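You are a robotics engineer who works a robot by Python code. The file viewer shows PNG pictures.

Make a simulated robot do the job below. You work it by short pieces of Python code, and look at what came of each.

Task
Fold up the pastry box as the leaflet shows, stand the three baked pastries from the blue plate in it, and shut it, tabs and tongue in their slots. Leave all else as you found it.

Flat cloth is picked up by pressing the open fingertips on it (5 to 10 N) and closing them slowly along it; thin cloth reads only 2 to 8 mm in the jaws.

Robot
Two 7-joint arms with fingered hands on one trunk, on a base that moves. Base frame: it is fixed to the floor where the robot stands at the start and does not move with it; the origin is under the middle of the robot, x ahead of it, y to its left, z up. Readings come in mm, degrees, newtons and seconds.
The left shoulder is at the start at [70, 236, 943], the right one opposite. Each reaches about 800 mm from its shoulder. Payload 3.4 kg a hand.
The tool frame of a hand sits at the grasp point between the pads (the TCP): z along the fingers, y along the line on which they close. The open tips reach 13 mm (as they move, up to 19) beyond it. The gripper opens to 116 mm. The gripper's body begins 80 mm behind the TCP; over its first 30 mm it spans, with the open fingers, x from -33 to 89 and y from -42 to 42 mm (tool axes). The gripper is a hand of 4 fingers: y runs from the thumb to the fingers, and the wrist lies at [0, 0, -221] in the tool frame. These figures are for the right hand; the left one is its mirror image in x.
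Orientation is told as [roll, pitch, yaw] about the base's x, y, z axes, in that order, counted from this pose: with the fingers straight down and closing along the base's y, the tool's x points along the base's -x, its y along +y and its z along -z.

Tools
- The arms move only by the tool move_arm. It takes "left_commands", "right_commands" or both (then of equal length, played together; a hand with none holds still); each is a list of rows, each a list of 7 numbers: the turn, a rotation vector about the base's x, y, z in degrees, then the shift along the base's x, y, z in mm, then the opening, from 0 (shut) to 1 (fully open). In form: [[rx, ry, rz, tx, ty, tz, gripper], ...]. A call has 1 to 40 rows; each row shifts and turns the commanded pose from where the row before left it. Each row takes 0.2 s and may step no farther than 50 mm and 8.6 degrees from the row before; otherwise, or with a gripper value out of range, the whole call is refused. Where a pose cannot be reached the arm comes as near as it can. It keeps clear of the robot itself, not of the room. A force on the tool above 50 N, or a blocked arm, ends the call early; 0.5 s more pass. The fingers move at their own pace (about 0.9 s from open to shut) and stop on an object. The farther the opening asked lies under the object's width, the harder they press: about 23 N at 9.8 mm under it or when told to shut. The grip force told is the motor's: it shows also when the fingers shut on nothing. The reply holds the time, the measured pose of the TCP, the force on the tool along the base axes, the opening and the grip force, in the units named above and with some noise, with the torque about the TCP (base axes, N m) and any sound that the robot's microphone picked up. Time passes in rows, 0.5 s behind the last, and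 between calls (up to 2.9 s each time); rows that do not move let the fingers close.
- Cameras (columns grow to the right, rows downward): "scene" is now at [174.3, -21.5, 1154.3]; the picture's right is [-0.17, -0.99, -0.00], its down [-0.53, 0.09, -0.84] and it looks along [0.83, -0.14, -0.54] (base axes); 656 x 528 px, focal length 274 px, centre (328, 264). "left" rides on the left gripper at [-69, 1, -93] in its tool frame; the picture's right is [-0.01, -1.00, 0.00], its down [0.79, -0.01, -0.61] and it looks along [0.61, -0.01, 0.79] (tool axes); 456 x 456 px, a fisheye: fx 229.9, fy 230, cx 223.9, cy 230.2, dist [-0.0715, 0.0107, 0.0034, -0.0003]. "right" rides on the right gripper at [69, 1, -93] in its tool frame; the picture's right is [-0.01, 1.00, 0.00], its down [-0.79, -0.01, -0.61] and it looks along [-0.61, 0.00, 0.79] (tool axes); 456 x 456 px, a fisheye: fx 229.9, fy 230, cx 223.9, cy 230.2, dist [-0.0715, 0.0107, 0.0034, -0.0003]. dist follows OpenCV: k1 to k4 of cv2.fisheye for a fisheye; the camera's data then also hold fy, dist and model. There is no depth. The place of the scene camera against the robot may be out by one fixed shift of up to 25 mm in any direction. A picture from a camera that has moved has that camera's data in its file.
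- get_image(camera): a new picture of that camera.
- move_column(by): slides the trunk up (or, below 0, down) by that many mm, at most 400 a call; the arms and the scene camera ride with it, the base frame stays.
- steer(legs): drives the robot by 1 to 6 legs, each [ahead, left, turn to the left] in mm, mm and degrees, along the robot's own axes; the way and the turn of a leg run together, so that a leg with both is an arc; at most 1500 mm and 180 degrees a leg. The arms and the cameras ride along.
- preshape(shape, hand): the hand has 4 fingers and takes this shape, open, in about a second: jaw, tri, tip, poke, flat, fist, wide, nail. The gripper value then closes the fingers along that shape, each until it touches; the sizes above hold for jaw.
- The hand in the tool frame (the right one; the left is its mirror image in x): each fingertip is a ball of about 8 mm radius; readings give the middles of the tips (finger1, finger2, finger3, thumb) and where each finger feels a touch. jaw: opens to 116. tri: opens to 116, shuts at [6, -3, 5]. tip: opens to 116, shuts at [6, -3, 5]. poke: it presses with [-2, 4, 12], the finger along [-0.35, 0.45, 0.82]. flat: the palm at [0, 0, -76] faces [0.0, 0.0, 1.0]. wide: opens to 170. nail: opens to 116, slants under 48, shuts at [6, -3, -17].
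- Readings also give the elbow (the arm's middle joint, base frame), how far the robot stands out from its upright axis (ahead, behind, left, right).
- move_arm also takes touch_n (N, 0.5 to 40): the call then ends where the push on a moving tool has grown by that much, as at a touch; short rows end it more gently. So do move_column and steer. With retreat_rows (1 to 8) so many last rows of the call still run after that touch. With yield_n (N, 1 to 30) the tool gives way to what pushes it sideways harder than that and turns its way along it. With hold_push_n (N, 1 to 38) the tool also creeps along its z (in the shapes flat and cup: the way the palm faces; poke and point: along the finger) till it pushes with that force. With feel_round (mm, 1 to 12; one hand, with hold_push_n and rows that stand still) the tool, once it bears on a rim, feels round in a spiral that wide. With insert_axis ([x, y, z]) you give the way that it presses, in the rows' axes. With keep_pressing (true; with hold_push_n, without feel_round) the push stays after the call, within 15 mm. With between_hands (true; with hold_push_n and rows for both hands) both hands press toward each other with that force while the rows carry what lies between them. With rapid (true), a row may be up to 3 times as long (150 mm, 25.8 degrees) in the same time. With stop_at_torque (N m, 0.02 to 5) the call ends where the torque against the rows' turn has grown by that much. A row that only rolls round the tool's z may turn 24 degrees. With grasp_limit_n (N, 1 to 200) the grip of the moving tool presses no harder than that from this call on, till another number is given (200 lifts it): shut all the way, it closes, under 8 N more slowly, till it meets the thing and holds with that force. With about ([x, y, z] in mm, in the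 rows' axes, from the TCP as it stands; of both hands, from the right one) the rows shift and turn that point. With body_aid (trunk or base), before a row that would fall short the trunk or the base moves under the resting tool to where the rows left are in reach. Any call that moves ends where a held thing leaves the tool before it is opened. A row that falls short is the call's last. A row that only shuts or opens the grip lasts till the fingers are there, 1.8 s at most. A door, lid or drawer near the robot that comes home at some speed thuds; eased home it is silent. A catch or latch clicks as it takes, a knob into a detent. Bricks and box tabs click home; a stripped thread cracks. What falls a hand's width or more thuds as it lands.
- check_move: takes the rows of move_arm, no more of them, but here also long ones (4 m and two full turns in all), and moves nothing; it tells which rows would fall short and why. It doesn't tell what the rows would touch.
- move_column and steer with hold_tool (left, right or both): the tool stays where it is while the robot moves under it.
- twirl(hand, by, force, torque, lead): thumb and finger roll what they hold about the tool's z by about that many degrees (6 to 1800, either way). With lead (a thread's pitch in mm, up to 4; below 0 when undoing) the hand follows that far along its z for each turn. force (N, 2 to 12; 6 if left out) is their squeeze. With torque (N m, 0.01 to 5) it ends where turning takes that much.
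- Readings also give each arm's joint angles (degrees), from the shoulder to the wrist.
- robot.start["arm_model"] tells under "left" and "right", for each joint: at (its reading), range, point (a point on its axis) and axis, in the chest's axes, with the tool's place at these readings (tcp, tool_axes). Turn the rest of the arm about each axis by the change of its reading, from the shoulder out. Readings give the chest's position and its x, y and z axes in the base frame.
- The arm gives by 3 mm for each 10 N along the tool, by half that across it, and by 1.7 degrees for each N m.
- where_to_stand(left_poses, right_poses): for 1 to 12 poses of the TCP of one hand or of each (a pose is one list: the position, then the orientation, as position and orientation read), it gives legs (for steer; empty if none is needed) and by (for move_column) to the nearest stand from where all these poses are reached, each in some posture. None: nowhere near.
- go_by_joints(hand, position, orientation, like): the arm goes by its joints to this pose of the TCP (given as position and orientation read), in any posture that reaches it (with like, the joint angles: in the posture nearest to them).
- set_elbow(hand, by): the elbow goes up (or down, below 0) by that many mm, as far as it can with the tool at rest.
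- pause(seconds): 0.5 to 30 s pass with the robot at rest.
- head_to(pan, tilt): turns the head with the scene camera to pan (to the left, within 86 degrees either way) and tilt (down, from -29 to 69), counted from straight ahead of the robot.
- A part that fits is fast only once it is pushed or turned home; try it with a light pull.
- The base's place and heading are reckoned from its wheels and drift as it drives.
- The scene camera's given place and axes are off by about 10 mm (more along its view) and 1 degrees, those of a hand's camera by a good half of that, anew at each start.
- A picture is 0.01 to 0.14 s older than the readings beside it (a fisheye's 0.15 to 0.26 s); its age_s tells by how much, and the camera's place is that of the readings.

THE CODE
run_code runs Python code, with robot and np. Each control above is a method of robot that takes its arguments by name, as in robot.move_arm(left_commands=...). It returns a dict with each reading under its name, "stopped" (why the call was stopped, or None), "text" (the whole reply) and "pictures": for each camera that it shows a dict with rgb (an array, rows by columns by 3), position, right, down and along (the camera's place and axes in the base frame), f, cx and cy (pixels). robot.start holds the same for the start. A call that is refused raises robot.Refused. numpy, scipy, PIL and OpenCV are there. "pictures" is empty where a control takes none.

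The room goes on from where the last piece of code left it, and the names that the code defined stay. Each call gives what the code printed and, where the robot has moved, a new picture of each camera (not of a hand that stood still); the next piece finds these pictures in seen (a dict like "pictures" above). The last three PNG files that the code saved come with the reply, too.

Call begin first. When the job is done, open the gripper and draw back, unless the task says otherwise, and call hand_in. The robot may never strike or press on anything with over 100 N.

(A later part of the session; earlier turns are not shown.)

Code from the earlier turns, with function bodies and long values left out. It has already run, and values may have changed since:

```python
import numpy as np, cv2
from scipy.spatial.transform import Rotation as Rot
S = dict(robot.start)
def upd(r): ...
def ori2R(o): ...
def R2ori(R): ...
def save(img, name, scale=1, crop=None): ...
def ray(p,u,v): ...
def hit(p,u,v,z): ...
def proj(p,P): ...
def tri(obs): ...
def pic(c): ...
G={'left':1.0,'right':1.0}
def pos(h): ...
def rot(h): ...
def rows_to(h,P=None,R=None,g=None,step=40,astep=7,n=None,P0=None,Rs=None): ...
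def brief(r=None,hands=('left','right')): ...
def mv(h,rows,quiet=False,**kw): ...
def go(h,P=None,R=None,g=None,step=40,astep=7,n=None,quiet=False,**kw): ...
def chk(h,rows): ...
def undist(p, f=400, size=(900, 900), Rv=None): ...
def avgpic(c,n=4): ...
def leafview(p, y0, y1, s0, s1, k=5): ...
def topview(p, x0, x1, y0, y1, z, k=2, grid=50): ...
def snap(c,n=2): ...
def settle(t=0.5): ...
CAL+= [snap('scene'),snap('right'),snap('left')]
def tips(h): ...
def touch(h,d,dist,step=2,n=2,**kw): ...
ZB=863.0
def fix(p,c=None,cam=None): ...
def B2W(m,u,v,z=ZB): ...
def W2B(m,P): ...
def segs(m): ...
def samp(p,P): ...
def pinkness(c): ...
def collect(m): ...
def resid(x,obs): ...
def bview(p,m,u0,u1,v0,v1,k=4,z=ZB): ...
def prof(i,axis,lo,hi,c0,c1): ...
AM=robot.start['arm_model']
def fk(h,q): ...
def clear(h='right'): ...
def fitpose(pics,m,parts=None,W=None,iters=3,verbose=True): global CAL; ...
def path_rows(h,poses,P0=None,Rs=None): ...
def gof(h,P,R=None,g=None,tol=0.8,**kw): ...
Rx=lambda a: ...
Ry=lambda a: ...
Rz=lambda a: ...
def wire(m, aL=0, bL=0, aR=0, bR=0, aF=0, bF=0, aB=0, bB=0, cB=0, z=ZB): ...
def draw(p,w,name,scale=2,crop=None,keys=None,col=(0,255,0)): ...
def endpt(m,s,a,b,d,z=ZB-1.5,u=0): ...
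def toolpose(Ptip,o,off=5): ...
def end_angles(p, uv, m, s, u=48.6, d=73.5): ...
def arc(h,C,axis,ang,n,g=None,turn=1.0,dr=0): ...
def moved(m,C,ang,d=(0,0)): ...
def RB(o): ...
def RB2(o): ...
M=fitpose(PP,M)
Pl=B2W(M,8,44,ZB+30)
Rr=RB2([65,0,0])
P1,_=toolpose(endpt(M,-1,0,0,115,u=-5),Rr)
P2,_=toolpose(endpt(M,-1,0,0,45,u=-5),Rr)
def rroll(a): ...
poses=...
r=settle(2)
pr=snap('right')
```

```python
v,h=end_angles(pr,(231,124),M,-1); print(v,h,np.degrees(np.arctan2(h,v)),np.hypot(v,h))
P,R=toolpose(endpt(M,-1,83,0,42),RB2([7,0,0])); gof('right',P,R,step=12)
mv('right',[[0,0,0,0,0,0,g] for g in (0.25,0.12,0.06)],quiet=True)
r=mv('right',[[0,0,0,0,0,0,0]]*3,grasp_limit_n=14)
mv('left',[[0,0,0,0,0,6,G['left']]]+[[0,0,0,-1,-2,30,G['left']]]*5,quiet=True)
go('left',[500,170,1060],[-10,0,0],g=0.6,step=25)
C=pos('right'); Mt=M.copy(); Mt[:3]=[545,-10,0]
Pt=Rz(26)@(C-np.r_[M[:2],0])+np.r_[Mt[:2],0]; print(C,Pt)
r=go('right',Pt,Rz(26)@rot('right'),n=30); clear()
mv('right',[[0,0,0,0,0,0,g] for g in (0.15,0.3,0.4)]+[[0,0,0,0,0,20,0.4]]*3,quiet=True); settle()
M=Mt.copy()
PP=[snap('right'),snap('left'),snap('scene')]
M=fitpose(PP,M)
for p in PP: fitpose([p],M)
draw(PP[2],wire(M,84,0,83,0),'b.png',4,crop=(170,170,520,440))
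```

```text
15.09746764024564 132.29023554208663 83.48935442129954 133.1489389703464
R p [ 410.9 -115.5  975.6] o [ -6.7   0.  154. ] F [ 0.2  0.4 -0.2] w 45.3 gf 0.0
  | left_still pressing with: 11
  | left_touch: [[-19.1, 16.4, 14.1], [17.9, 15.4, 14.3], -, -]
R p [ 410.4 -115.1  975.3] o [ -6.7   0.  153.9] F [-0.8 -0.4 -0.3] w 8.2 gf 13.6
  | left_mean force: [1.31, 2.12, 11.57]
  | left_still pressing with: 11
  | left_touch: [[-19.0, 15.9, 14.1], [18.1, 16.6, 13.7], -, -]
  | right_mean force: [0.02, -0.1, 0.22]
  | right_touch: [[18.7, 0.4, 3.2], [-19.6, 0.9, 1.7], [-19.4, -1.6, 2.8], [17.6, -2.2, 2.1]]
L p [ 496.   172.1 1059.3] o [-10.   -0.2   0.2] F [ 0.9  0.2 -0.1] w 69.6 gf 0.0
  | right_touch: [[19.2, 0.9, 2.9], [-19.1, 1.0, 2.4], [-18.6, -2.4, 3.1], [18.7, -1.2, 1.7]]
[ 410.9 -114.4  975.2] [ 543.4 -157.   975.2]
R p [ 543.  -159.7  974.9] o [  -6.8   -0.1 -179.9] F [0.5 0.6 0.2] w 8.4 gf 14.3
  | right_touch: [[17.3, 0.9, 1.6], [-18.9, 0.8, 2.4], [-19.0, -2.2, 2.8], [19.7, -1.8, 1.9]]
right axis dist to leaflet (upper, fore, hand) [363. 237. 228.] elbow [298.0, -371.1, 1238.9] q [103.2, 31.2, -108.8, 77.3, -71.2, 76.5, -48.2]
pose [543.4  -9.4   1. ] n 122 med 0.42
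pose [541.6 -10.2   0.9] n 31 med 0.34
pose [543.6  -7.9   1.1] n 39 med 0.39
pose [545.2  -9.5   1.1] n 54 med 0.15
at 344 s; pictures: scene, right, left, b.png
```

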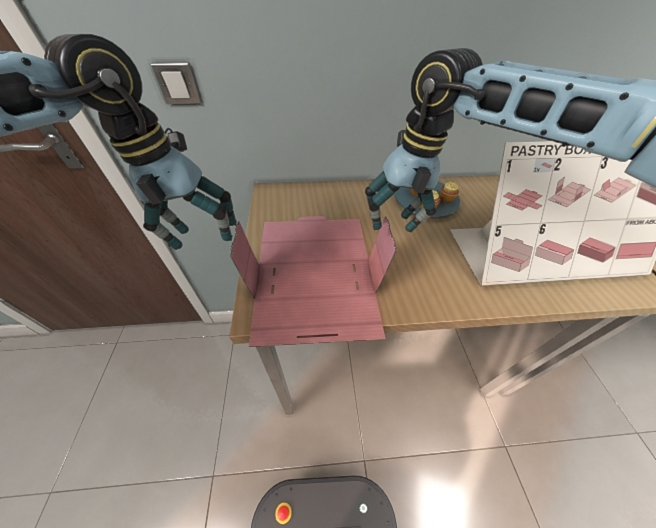

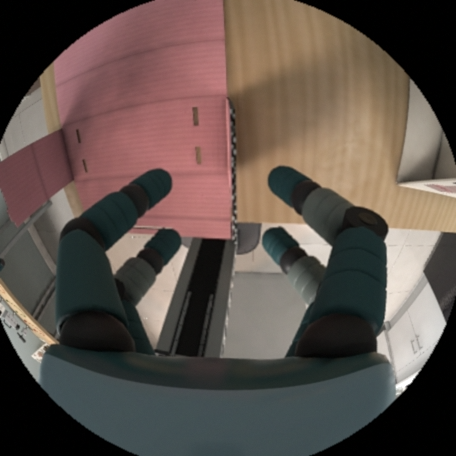

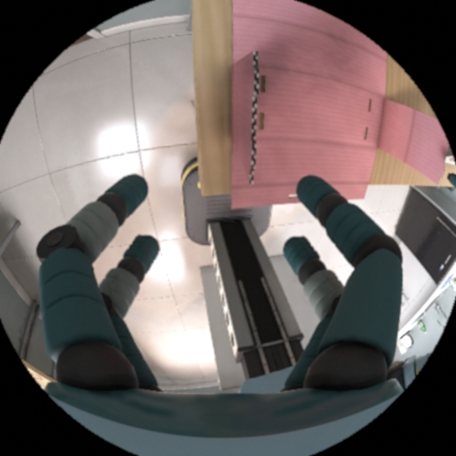

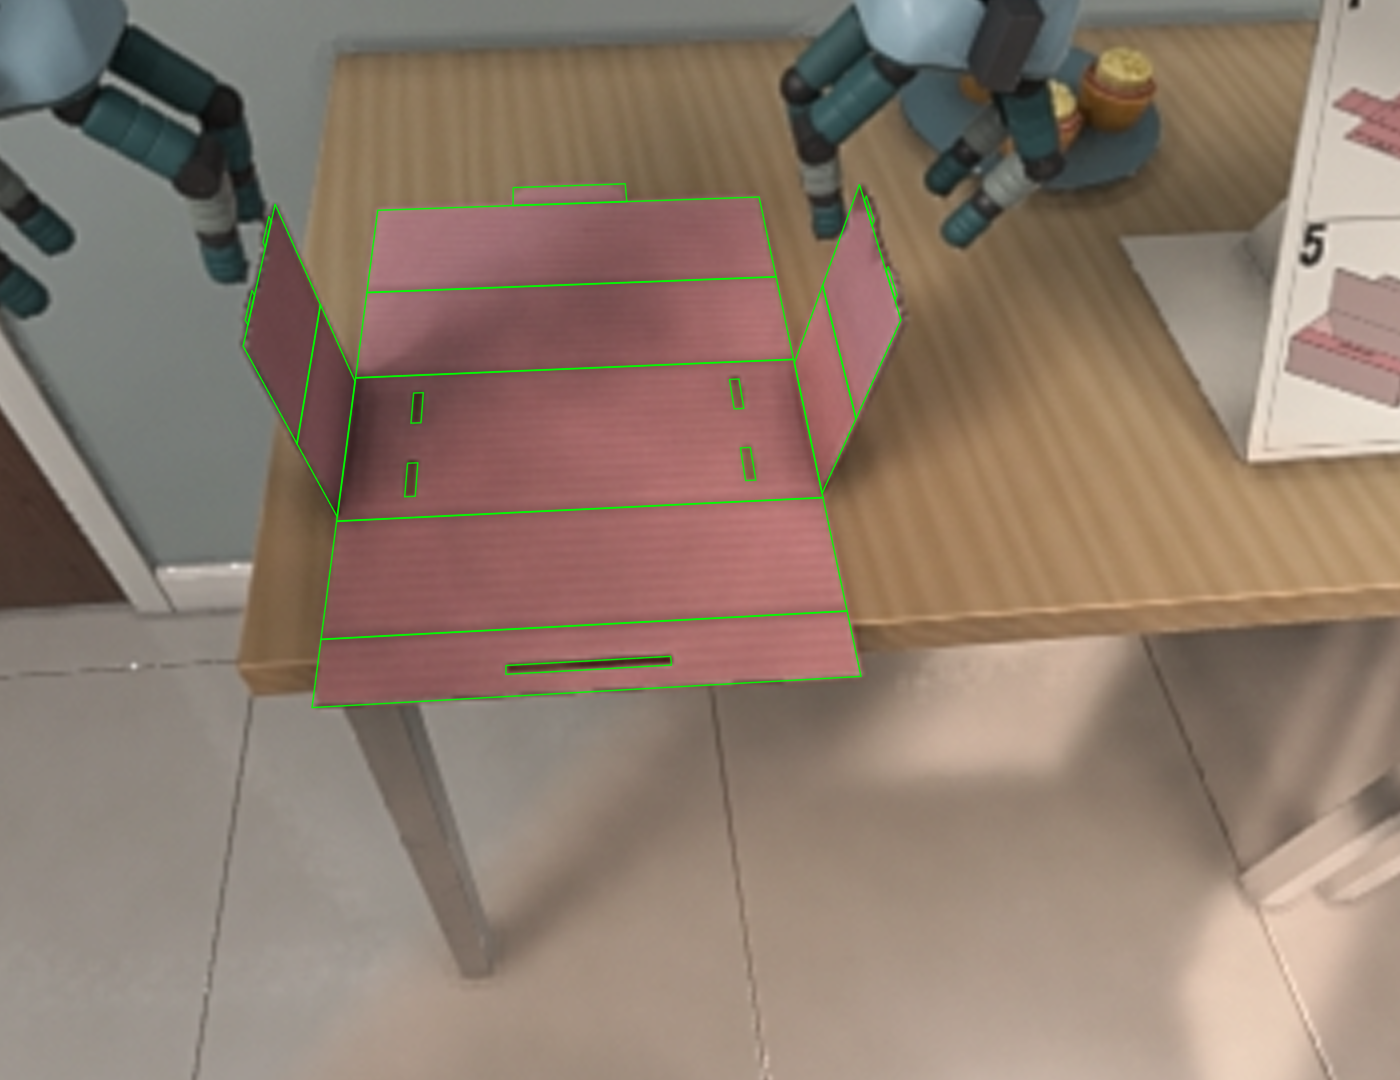

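```python
def tool_pt(p,uv,xt):
    q=fix(p); d=p['Rt'].T@ray(q,*uv); o=p['Rt'].T@(q['position']-p['tcp']); return o+d*(xt-o[0])/d[0]
print('open45: tip',tool_pt(PP[0],(283,181),19),'dip',tool_pt(PP[0],(304,194),19),'pip',tool_pt(PP[0],(361,228),19),tool_pt(PP[0],(84,236),19),'mcp',tool_pt(PP[0],(338,345),19),tool_pt(PP[0],(98,345),19))
print('open116: tip',tool_pt(CAL[3],(345,183),19),'pip',tool_pt(CAL[3],(369,234),19),tool_pt(CAL[3],(77,240),19),'mcp',tool_pt(CAL[3],(338,345),19))
print('open35: pip',tool_pt(CAL[7],(353,225),19),tool_pt(CAL[7],(90,233),19))
def fk0(h,q):
    A=AM[h]; T=np.eye(4); pts=[]; axs=[]
    for i in range(7):
        a=np.array(A['axis'][i],float); a/=np.linalg.norm(a); p=np.array(A['point'][i],float)
        pts.append((T@np.r_[p,1])[:3]); axs.append(T[:3,:3]@a)
        Rm=Rot.from_rotvec(a*np.radians(q[i]-A['at'][i])).as_matrix(); Ti=np.eye(4); Ti[:3,:3]=Rm; Ti[:3,3]=p-Rm@p; T=T@Ti
    return (T@np.r_[A['tcp'],1])[:3], T[:3,:3]@np.array(A['tool_axes']).T, np.array(pts), np.array(axs)
def ik(h,P,R,q0,chest=None,yaw=0):
    c=np.array(S['chest position'] if chest is None else chest,float); C=Rz(yaw)
    Pl=C.T@(np.array(P)-c); Rl=C.T@R; rg=np.array(AM[h]['range']); q=np.array(q0,float)
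    for it in range(60):
        p,Rt,pts,axs=fk0(h,q); e=np.r_[Pl-p,200*Rot.from_matrix(Rl@Rt.T).as_rotvec()]
        J=np.vstack([np.cross(axs,p-pts).T,200*axs.T])
        mid=rg.mean(1); half=(rg[:,1]-rg[:,0])/2; x=(q-mid)/half
        Ji=J.T@np.linalg.inv(J@J.T+np.eye(6)*100)
        dq=Ji@e+(np.eye(7)-Ji@J)@(-0.15*x**7)
        q=np.clip(q+np.degrees(np.clip(dq,-.2,.2)),rg[:,0],rg[:,1])
        if it>8 and np.linalg.norm(e)<0.3: break
    return q,np.linalg.norm(e),pts@C.T+c
def ikpath(h,poses,q0=None,chest=None,yaw=0,show=True):
    q=S[h+'_joint angles'] if q0 is None else q0; rg=np.array(AM[h]['range']); worst=0; mm=999
    for ps in poses:
        q,e,pts=ik(h,ps[0],ps[1],q,chest,yaw); mg=np.minimum(q-rg[:,0],rg[:,1]-q)
        if show: print(np.round(q),'err',round(e,1),'elbow',pts[3].round(),'wrist',pts[5].round())
        worst=max(worst,e); mm=min(mm,mg.min())
    return worst,mm
def flap_grip(h,s,a,b,diag,d=45,u=0):
    # pinch on the inner flap of end s; diag: in-plane lean of the tool toward +u; camera on the far side
    f=np.radians(a+b); es=np.array([0,s*np.cos(f),np.sin(f)]); eu=np.array([1.,0,0]); dg=np.radians(diag)
    z=-es*np.cos(dg)+eu*np.sin(dg); cam=es*np.sin(dg)+eu*np.cos(dg)
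    x=-cam if h=='left' else cam
    R=Rz(M[2])@np.stack([x,np.cross(z,x),z],1)
    return endpt(M,s,a,b,d,u=u)-R[:,2]*3,R
for h,dg,al in [('left',0,[(84,0),(65,35),(45,70),(35,100)]),('left',45,[(84,0),(80,35),(75,70),(68,105)]),('right',45,[(84,0),(80,35),(75,70),(68,105)])]:
    print(h,dg); print(ikpath(h,[flap_grip(h,1,a,b,dg,u=-22*dg/45) for a,b in al],chest=[60,-13,1193]))
```

```text
open45: tip [19.  32.3  4.8] dip [19.  39.1 -8.2] pip [ 19.   56.3 -33.6] [ 19.  -49.4 -36.2] mcp [ 19.   29.6 -76.8] [ 19.  -25.1 -77.4]
open116: tip [19.  65.8  5.6] pip [ 19.   56.1 -37.6] [ 19.  -52.7 -39.7] mcp [ 19.   28.  -76.8]
open35: pip [ 19.   49.5 -34.1] [ 19.  -48.9 -37.1]
left 0
[ 106.   42. -110.   99.  -76.   75.  -35.] err 0.0 elbow [ 343.  386. 1246.] wrist [ 540.  160. 1196.]
[ 106.   32. -111.   96.  -82.   85.  -29.] err 0.0 elbow [ 366.  347. 1252.] wrist [ 541.  106. 1188.]
[ 104.   22. -116.   90.  -87.   93.  -25.] err 0.0 elbow [ 386.  302. 1248.] wrist [ 542.   58. 1153.]
[ 100.    5. -123.   77.  -88.  103.  -22.] err 0.0 elbow [ 401.  222. 1226.] wrist [ 543.  -11. 1091.]
(np.float64(0.036509853349931586), np.float64(11.790361088253064))
left 45
[ 112.   52. -127.  140. -145.   67.   18.] err 0.1 elbow [ 306.  424. 1252.] wrist [ 360.  150. 1131.]
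[ 110.   23. -124.  128. -130.   92.   11.] err 0.0 elbow [ 378.  308. 1269.] wrist [ 362.   47. 1112.]
[ 108.   -3. -132.  111. -117.  104.    2.] err 0.1 elbow [ 393.  187. 1257.] wrist [ 363.  -28. 1043.]
[  95.  -17. -143.   93. -118.  115.  -13.] err 6.6 elbow [ 384.  125. 1193.] wrist [363. -56. 949.]
(np.float64(6.5846002055518404), np.float64(0.0))
right 45
[ 104.  -19. -111.   85. -117.   82.   17.] err 0.1 elbow [ 371. -132. 1247.] wrist [ 360.  149. 1131.]
[ 100.    2. -112.  108. -141.   68.   46.] err 0.1 elbow [ 400. -231. 1230.] wrist [ 362.   47. 1112.]
[  97.   11. -124.  117. -164.   58.   88.] err 73.9 elbow [ 400. -280. 1212.] wrist [ 357.  -28. 1045.]
[ 109.  -23. -147.  111. -164.   83.  164.] err 114.5 elbow [ 367. -127. 1253.] wrist [318. -13. 974.]
(np.float64(114.54646092298906), np.float64(0.0))
at 344 s; pictures: none, as the robot has not moved
```

```python
go('right',[470,-100,1050],[0,0,180],g=0.85,step=25,quiet=True)
r=upd(robot.steer(legs=[[70,0,0]],hold_tool='both')); brief(r); print(S['robot x, y, heading'])
r=upd(robot.head_to(pan=0,tilt=54))
go('right',[462,-55,960],RB2([0,-25,0]),step=20); settle()
go('left',[545,135,1040],[-6,0,0],g=0.6,step=20); settle()
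PP=[snap('right'),snap('left')]
for p in PP+[snap('scene')]: fitpose([p],M)
M=fitpose(PP,M)
draw(PP[0],wire(M,84,0,83,0),'a.png',2); draw(PP[1],wire(M,84,0,83,0),'b.png',2); clear()
```

```text
L p [ 498.4  173.2 1059.9] o [-9.9 -0.2  0.3] F [-0.1  0.5 -0.4] w 69.6 gf 0.1
R p [ 473.8 -100.8 1047.8] o [   0.1    0.2 -179.8] F [ 0.5 -0.2 -0.3] w 98.8 gf 0.0
[60.1, -9.7, -0.1]
R p [459.5 -55.1 960.4] o [  -0.4   25.1 -179.3] F [ 0.1 -0.3  0.2] w 98.8 gf 0.1
L p [ 547.5  134.8 1039.8] o [-6.1 -0.2  0.2] F [0.  0.1 1. ] w 69.6 gf 0.1
pose [544.7  -8.2   0.9] n 33 med 0.17
pose [542.7  -8.9   0.7] n 40 med 0.23
pose [545.   -9.1   1.1] n 32 med 0.09
pose [543.7  -8.4   0.9] n 72 med 0.23
right axis dist to leaflet (upper, fore, hand) [334. 333. 346.] elbow [369.2, -333.3, 1297.6] q [117.2, 22.3, -117.6, 128.5, -106.3, 67.3, 18.3]
at 353 s; pictures: scene, right, left, a.png, b.png
```

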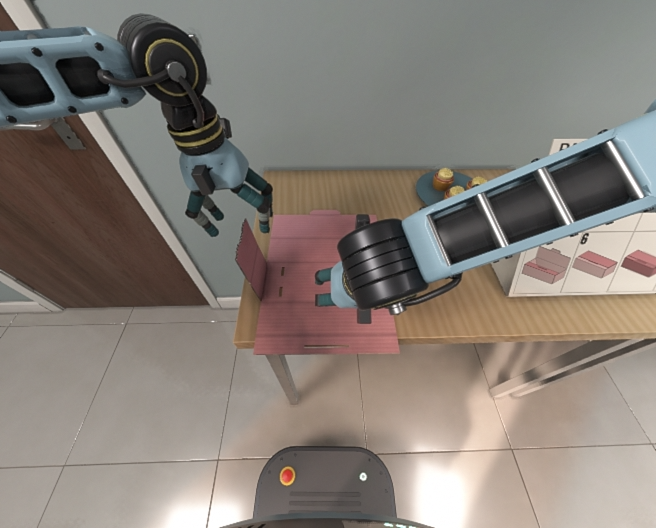

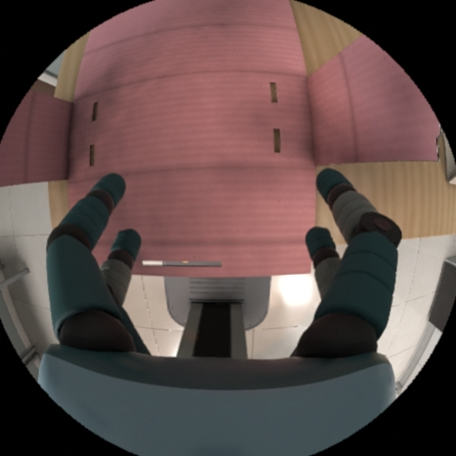

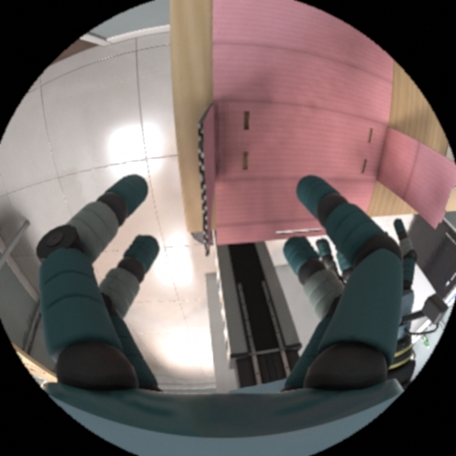

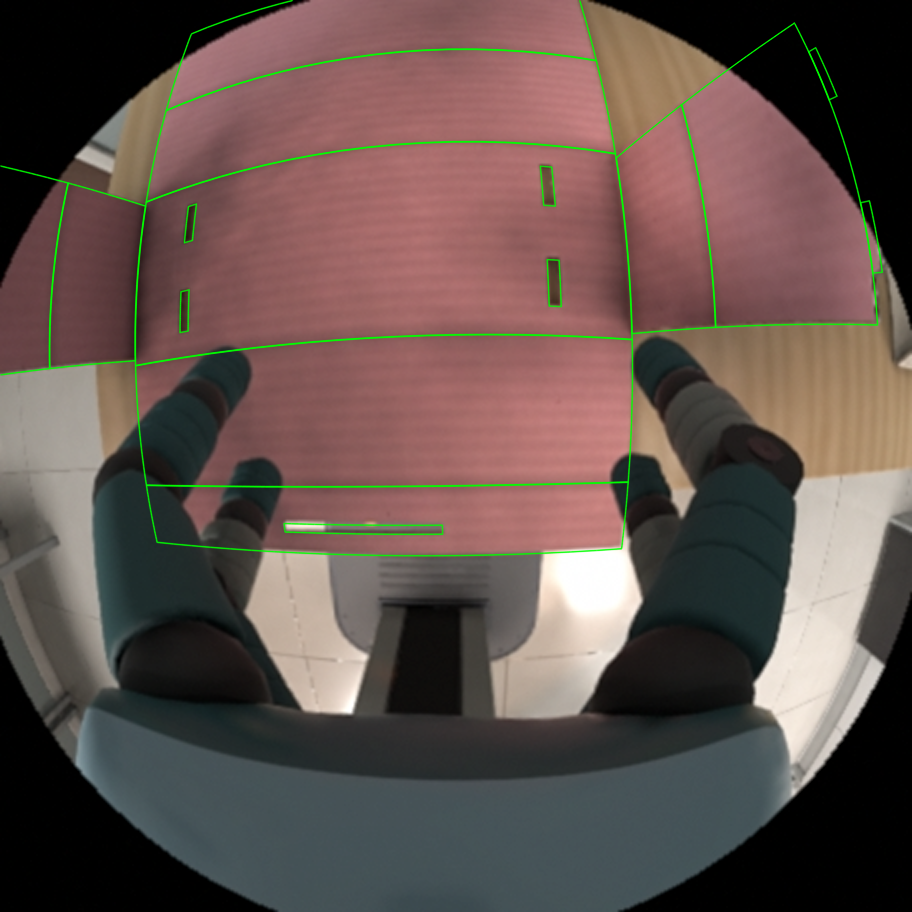

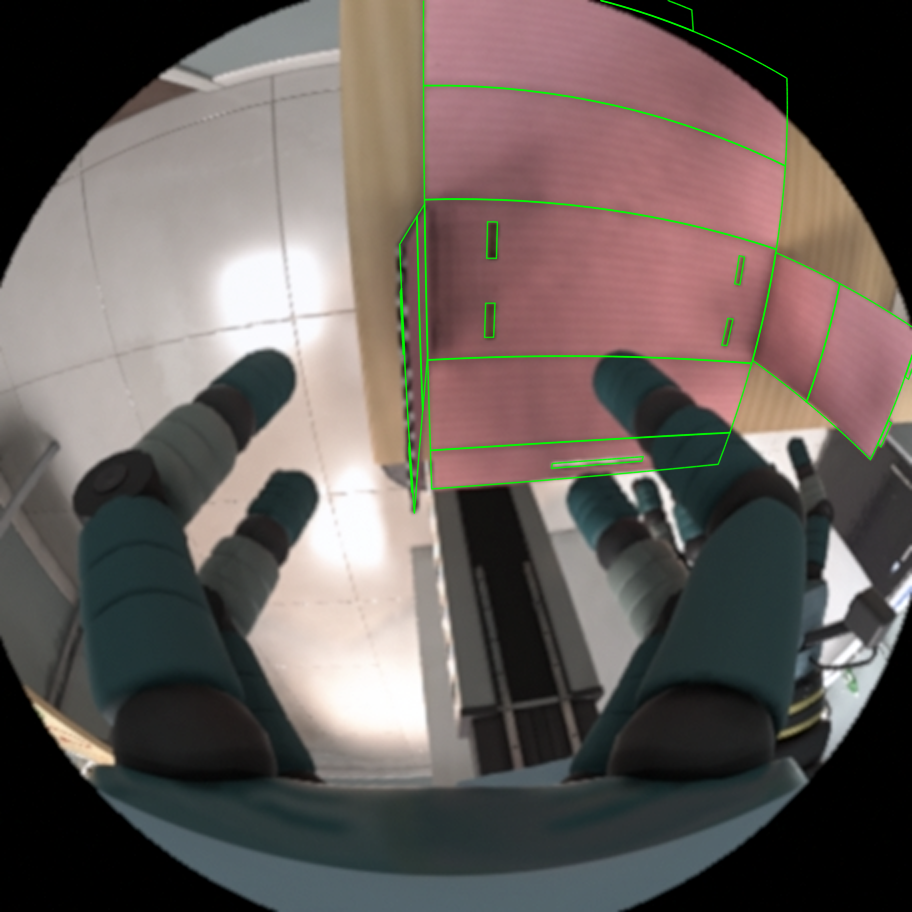

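```python
Ph=B2W(M,-60,-80,ZB+36)
go('right',Ph+[0,0,20],RB2([0,-30,0]),g=0.55,step=15,quiet=True); gof('right',Ph,RB2([0,-30,0]))
r=touch('right',[0,0,-1],26,step=1.0,n=2.5)
r=mv('right',[[0,0,0,0,0,0,G['right']]]*6,hold_push_n=11,keep_pressing=True); print(tips('right'))
P,R=flap_grip('left',1,84,0,0); go('left',P+[0,0,20],R,g=0.4,step=12,quiet=True); gof('left',P,R,step=12)
mv('left',[[0,0,0,0,0,0,g] for g in (0.25,0.12,0.06)],quiet=True)
r=mv('left',[[0,0,0,0,0,0,0]]*3,grasp_limit_n=15)
KEY=np.array([(84,0,0),(76,12,6),(68,25,8),(58,45,6),(48,70,3),(40,100,0)],float)
def fold_poses(h,s,t0,t1,n,g=0,key=KEY):
    out=[]
    for t in np.linspace(t0,t1,n+1)[1:]:
        a,b,l=[np.interp(t,np.arange(len(key)),key[:,k]) for k in range(3)]
        P,R=flap_grip(h,s,a,b,0); ax=Rz(M[2])@np.array([1.,0,0])
        out.append((P,Rot.from_rotvec(ax*np.radians(s*l)).as_matrix()@R,g))
    return out
r=chk('left',path_rows('left',fold_poses('left',1,0,5,25)))
```

```text
R p [485.2 -88.8 898.5] o [   0.2   30.3 -179.1] F [0.  0.6 0.4] w 63.1 gf 0.2
R p [486.2 -87.1 885.5] o [   0.    30.2 -179.3] F [ 0.3 -0.3  1.6] w 63.2 gf 0.1
  STOPPED: stopped in row 17 (right hand): the force on the tool changed by as much as was asked; the commanded pose now lies on the row's line, as far along as the tool got
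  | right_touch: [-, -, [-22.4, -42.9, 13.0], -]
  | stopped in row 17 (right hand): the force on the tool changed by as much as was asked; the commanded pose now lies on the row's line, as far along as the tool got
R p [486.5 -86.8 885.6] o [   0.    30.1 -179.2] F [-3.7 -0.6 11.3] w 63.4 gf 0.0
  | left_mean force: [0.16, 0.01, 0.07]
  | right_mean force: [-2.48, -0.66, 8.4]
  | right_still pressing with: 11
  | right_touch: [-, [-22.5, 43.9, 12.5], [-23.4, -43.9, 12.7], -]
[[ 505.6 -126.5  891.4]
 [ 473.4 -126.9  871.4]
 [ 472.   -46.6  871.5]
 [ 503.8  -46.4  891.6]]
L p [540.1 139.3 973.6] o [-6.  -0.4  1.2] F [ 0.   0.6 -0.4] w 45.1 gf 0.1
  | right_still pressing with: 11
  | right_touch: [-, [-22.9, 44.5, 13.0], [-22.5, -43.9, 13.0], -]
L p [540.  139.2 973.3] o [-6.  -0.4  1.2] F [ 0.8 -0.6  0.9] w 9.2 gf 15.6
  | left_mean force: [-0.05, -0.15, 0.03]
  | left_touch: [[-18.5, 0.7, 2.2], [18.7, 1.4, 2.3], [18.3, -2.2, 2.0], [-19.1, -2.4, 3.2]]
  | right_mean force: [-3.08, -1.41, 10.85]
  | right_still pressing with: 11
  | right_touch: [-, [-23.5, 44.0, 12.9], [-22.8, -44.3, 12.8], -]
every row is in reach
left fingertips at the last pose, as now bent (base frame): [[560.0, 144.0, 941.0], [522.0, 143.0, 941.0], [522.0, 135.0, 931.0], [560.0, 136.0, 931.0]]
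at 370 s; pictures: scene, right, left
```

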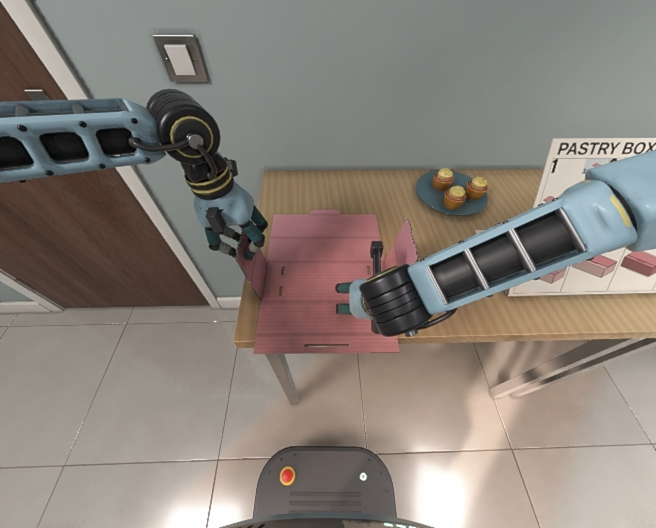

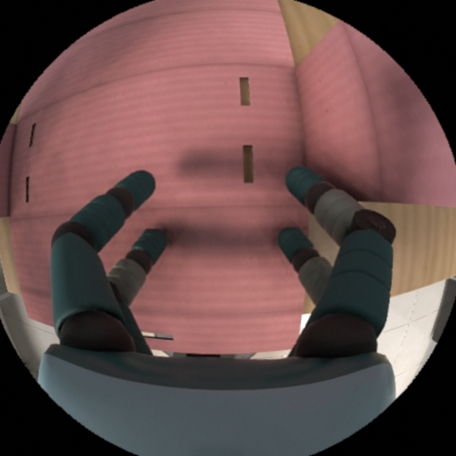

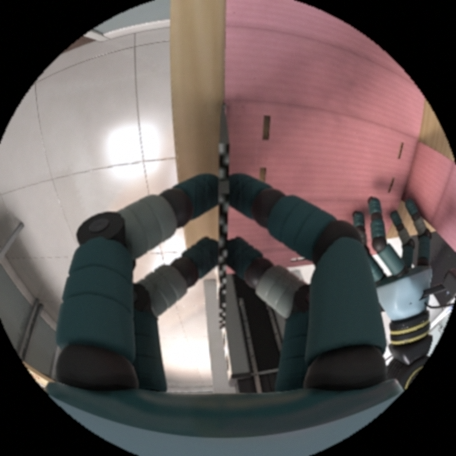

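```python
def still(h,n=3): return [[0,0,0,0,0,0,G[h]]]*n
for t0,t1 in [(0,1.5),(1.5,3)]:
    r=mv('left',path_rows('left',fold_poses('left',1,t0,t1,8))+still('left')); print(r['left_mean force'],S['left_ft_torque'],S['left_fingertips'])
draw(snap('left'),wire(M,58,45,83,0),'a.png',2,keys=['L','floor']); draw(snap('scene'),wire(M,58,45,83,0),'b.png',5,crop=(190,180,420,370))
```

```text
L p [540.7 143.4 975.1] o [7.6 0.  1. ] F [ 2.8 -1.   0. ] w 9.7 gf 15.0
  | left_mean force: [1.79, -0.96, 0.23]
  | left_touch: [[-18.9, 1.0, 1.1], [19.2, 1.7, 0.5], [19.3, -2.4, 2.2], [-19.1, -2.3, 2.6]]
  | right_mean force: [-1.89, -0.52, 11.32]
  | right_still pressing with: 11
  | right_touch: [-, [-23.2, 44.4, 12.6], [-22.9, -44.8, 13.5], -]
[1.79, -0.96, 0.23] [-0.11, -0.11, 0.01] [[-18.7, 6.6, 1.8], [19.7, 6.5, 1.9], [19.5, -7.0, 2.3], [-19.0, -7.2, 2.2]]
L p [542.7 152.6 968.2] o [19.   0.2  0.9] F [4.1 1.5 8.9] w 9.6 gf 15.4
  | left_mean force: [4.39, 1.92, 9.11]
  | left_touch: [[-19.2, 2.5, 1.5], [18.9, 2.0, 0.9], [19.2, -1.0, 3.0], [-19.0, -2.4, 1.6]]
  | right_mean force: [-0.78, -0.01, 11.76]
  | right_still pressing with: 11
  | right_touch: [-, [-23.4, 43.5, 12.8], [-23.9, -44.5, 12.3], -]
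[4.39, 1.92, 9.11] [-0.03, -0.02, 0.01] [[-18.7, 6.6, 1.8], [19.7, 6.5, 1.9], [18.7, -6.3, 1.7], [-19.0, -7.2, 2.2]]
at 375 s; pictures: scene, left, a.png, b.png
```

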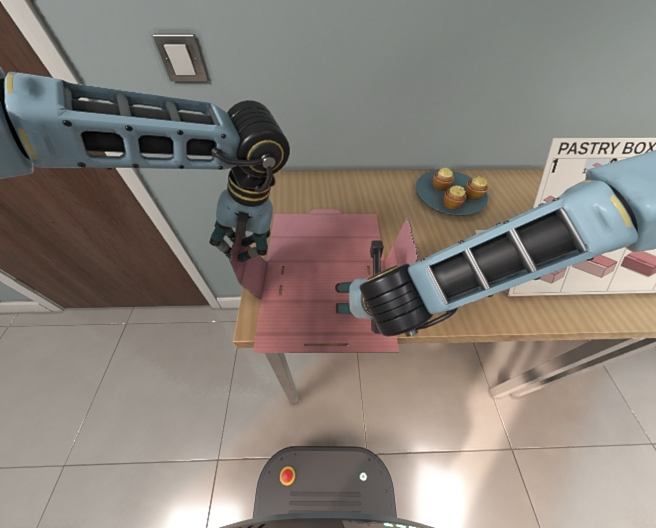

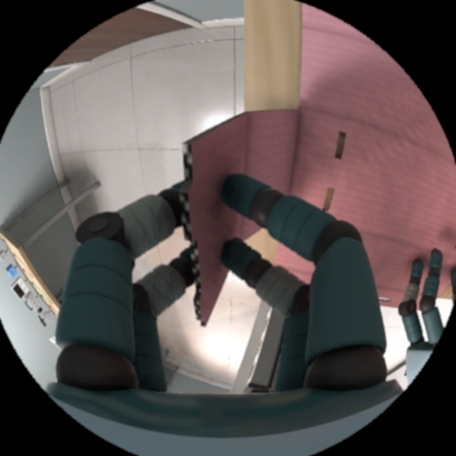

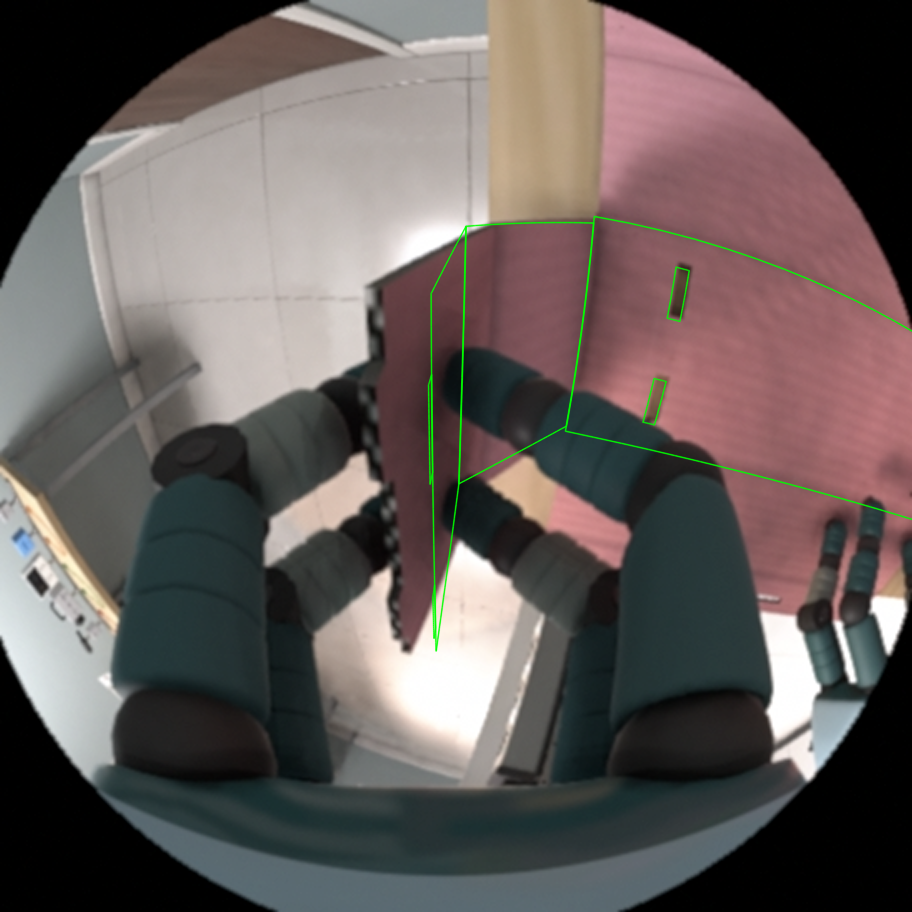

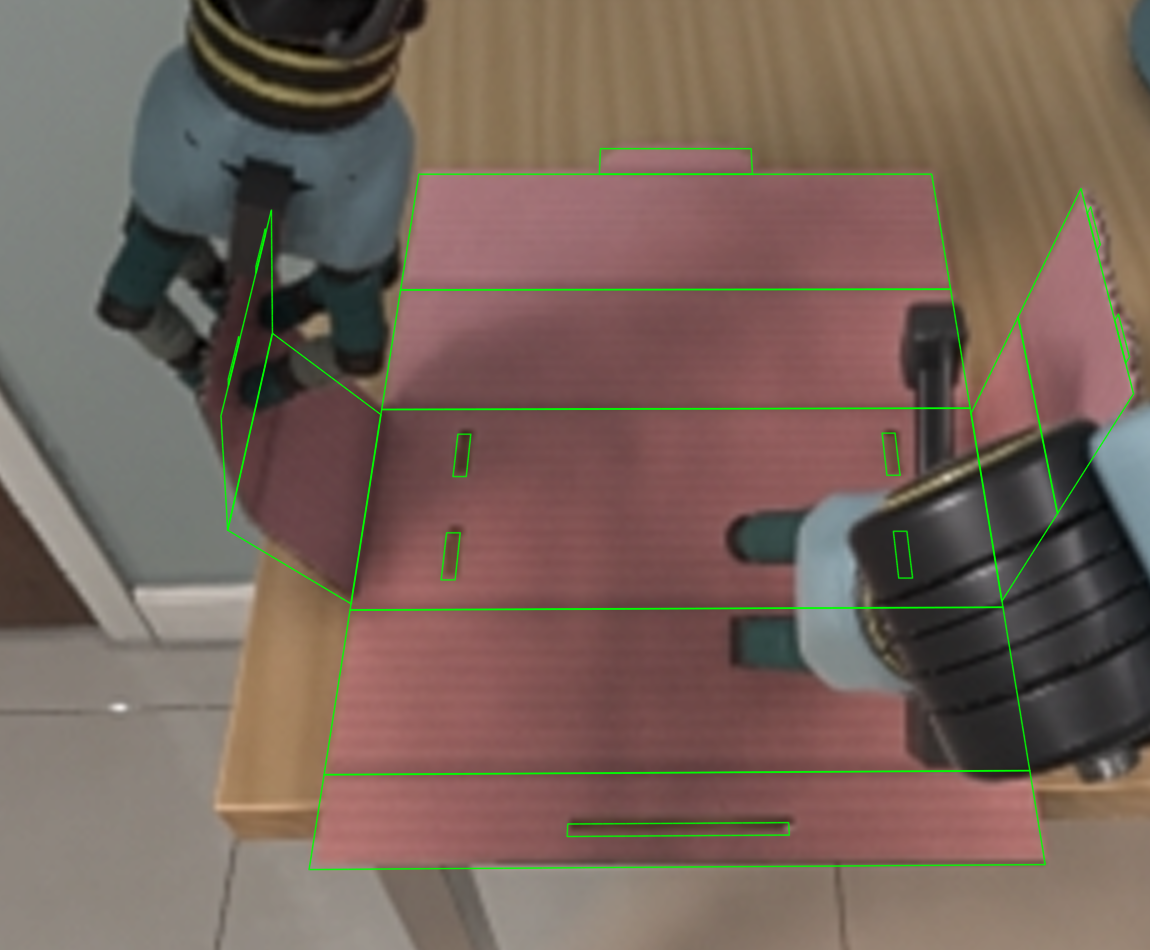

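```python
pl=snap('left')
c1=np.array(end_angles(pl,(245,113),M,1)); c2=np.array(end_angles(pl,(191,144),M,1)); print(c1,c2,np.degrees(np.arctan2(c1[1],c1[0])),np.degrees(np.arctan2(*(c2-c1)[::-1])),np.hypot(*c1),np.hypot(*(c2-c1)))
T=tips('left').mean(0); u,v=W2B(M,T); print('tips',u,v-134,T[2]-ZB)
def ik2(v,h,d,L=67):
    r2=v*v+h*h; b=np.arccos(np.clip((r2-L*L-d*d)/(2*L*d),-1,1)); a=np.arctan2(h,v)-np.arctan2(d*np.sin(b),L+d*np.cos(b)); return np.degrees(a),np.degrees(b)
for d in (40,41,42,43,45): print(d,ik2(v-134,T[2]-ZB+1.5,d))
```

```text
[28.8 53.9] [ 26.7 128. ] 61.901034769742715 91.55236616211845 61.04605856849902 74.16552113830446
tips 1.3621967399532322 27.54995724126772 103.37157989806383
40 (np.float64(75.28087743684453), np.float64(0.0))
41 (np.float64(75.28087743684453), np.float64(0.0))
42 (np.float64(70.64367020251186), np.float64(12.04722290167826))
43 (np.float64(67.53536885883281), np.float64(19.867599342945))
45 (np.float64(63.45174089518315), np.float64(29.600115623705786))
at 375 s; pictures: none, as the robot has not moved
```

```python
KEY2=np.array([(58,45,6),(52,70,0),(50,90,-10),(48,112,-25)],float)
for t0,t1 in [(0,1),(1,2),(2,3)]:
    r=mv('left',path_rows('left',fold_poses('left',1,t0,t1,6,key=KEY2))+still('left'),quiet=True); print(pos('left'),r['left_mean force'],S['left_ft_torque'],r['stopped'],'out of reach' in r['text'])
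    if np.linalg.norm(r['left_mean force'])>16: break
draw(snap('left'),wire(M,48,112,83,0),'a.png',2,keys=['L','floor']); draw(snap('scene'),wire(M,48,112,83,0),'b.png',5,crop=(190,180,420,370))
```

```text
[541.3 140.4 952.9] [2.07, 0.1, 3.91] [0.01, -0.02, 0.05] None False
[540.7 132.8 943.7] [3.77, 0.06, 3.31] [0.07, -0.09, 0.03] None False
[541.3 123.3 928.3] [1.44, 2.11, 5.6] [0.2, -0.14, 0.04] None False
at 381 s; pictures: scene, left, a.png, b.png
```

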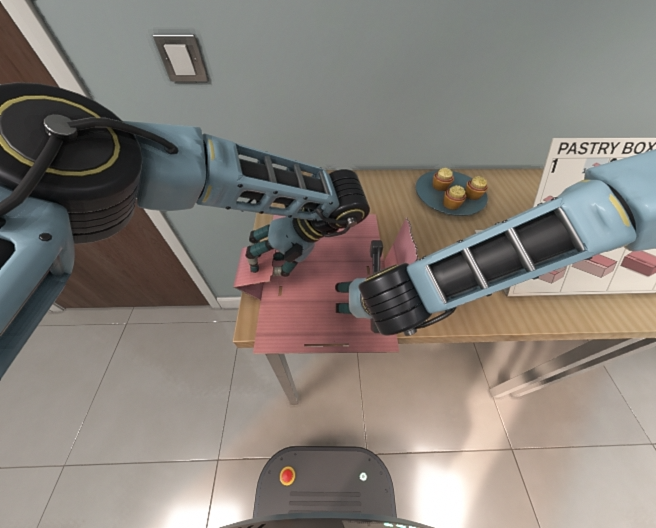

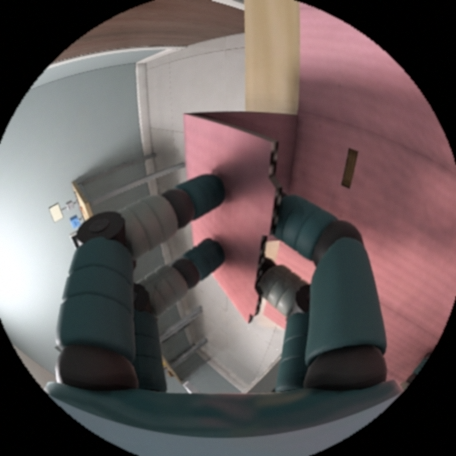

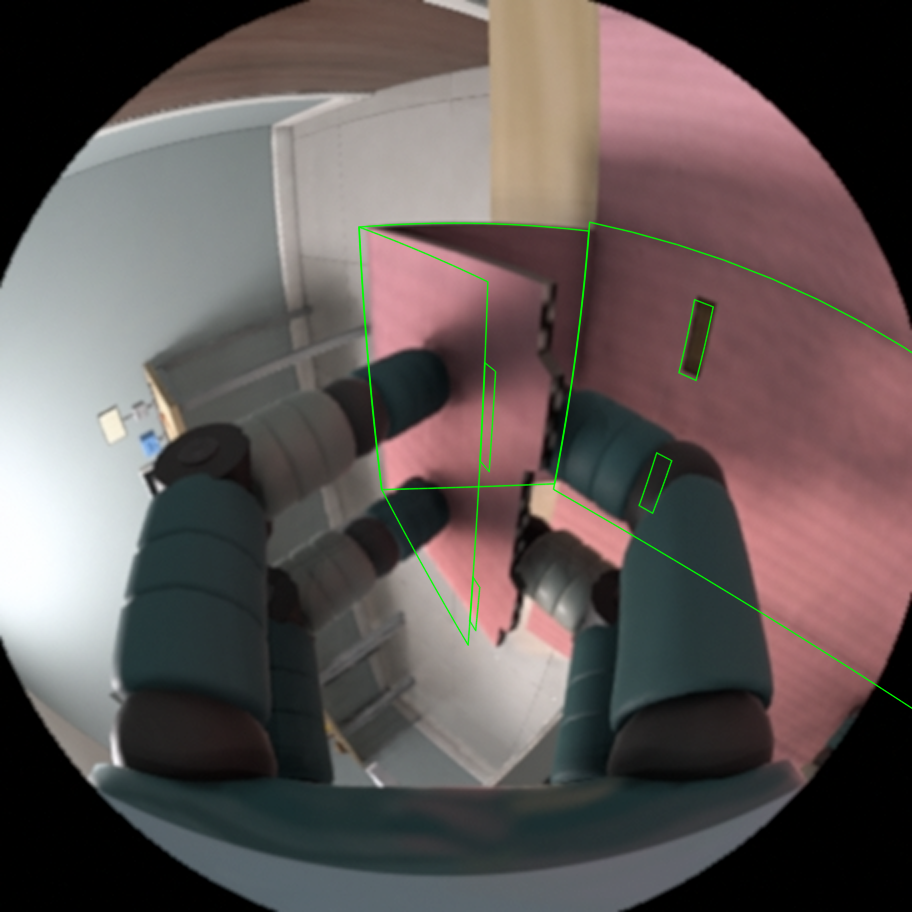

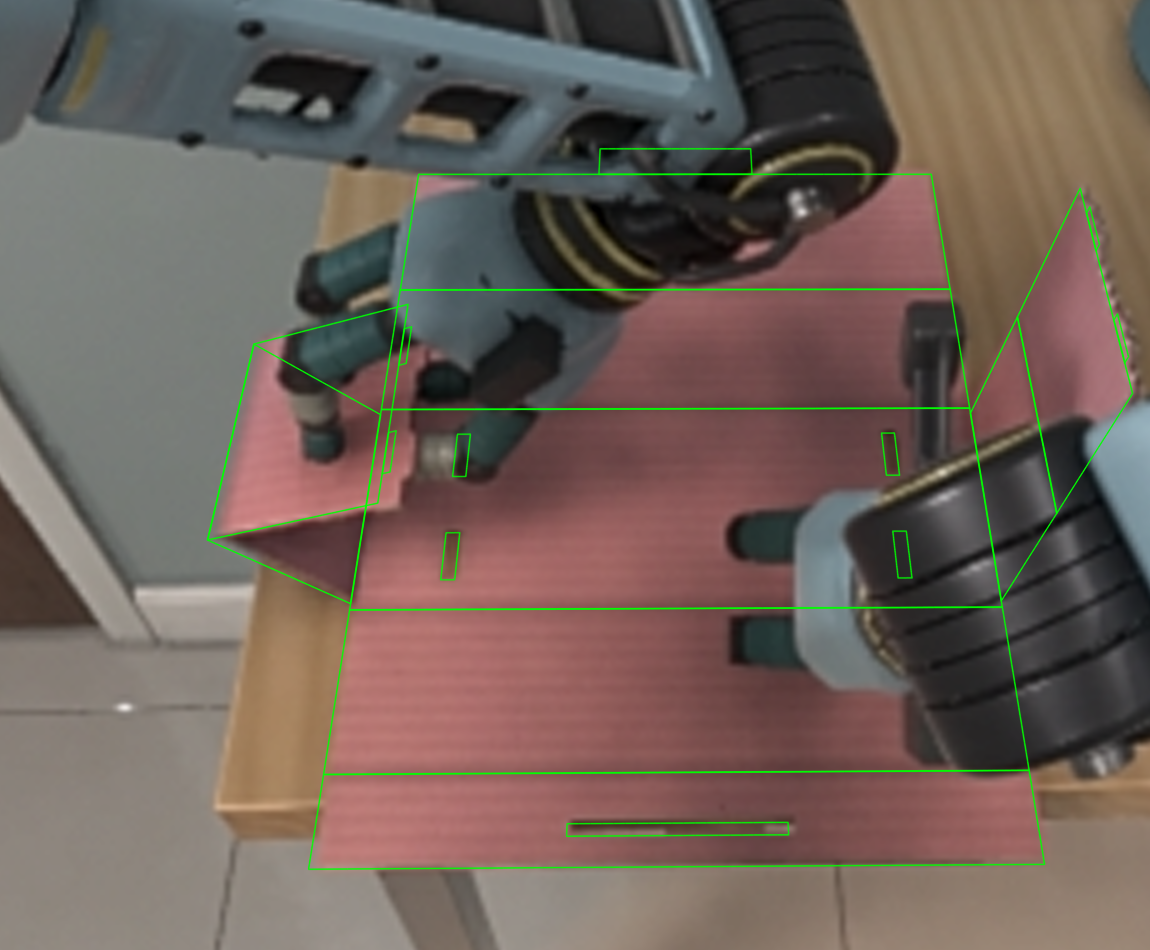

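```python
KEY3=np.array([(48,112,-25),(58,100,-35),(68,86,-38)],float)
r=mv('left',path_rows('left',fold_poses('left',1,0,2,10,key=KEY3))+still('left')); print(S['left_ft_torque'])
mv('left',[[0,0,0,0,0,0,g] for g in (0.1,0.2,0.3,0.45,0.6,0.8,1,1)])
go('left',pos('left')+[0,-8,45],RB([5,0,0]),step=10); settle()
pl=snap('left'); draw(pl,wire(M,75,80,83,0),'a.png',2,keys=['L','floor']); draw(snap('scene'),wire(M,75,80,83,0),'b.png',5,crop=(190,180,420,370))
```

```text
L p [541.1 109.3 947.9] o [27.  -0.2  1.3] F [-0.1  4.8 12.9] w 9.7 gf 14.7
  | left_mean force: [-0.64, 5.34, 14.31]
  | left_touch: [[-17.9, 4.4, 6.1], [19.7, 4.2, 5.8], [18.8, -4.5, -0.7], [-19.3, -3.3, -1.3]]
  | right_mean force: [-0.01, -0.88, 11.61]
  | right_still pressing with: 11
  | right_touch: [-, [-22.7, 43.6, 13.3], [-22.7, -43.7, 12.3], -]
[0.62, -0.01, -0.02]
L p [541.9 109.5 949.8] o [27.6 -0.2  1.4] F [ 0.3  0.  -0.8] w 115.6 gf 0.2
  | left_mean force: [-0.24, 0.08, 0.39]
  | right_mean force: [-1.18, -0.83, 12.47]
  | right_still pressing with: 11
  | right_touch: [-, [-23.2, 44.5, 13.4], [-22.6, -44.5, 12.8], -]
L p [541.6  99.2 988.9] o [3.  0.  0.3] F [-0.3 -0.6 -0.7] w 115.6 gf 0.0
  | right_still pressing with: 11
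  | right_touch: [-, [-23.0, 43.8, 13.2], [-22.9, -43.8, 13.5], -]
at 391 s; pictures: scene, left, a.png, b.png
```

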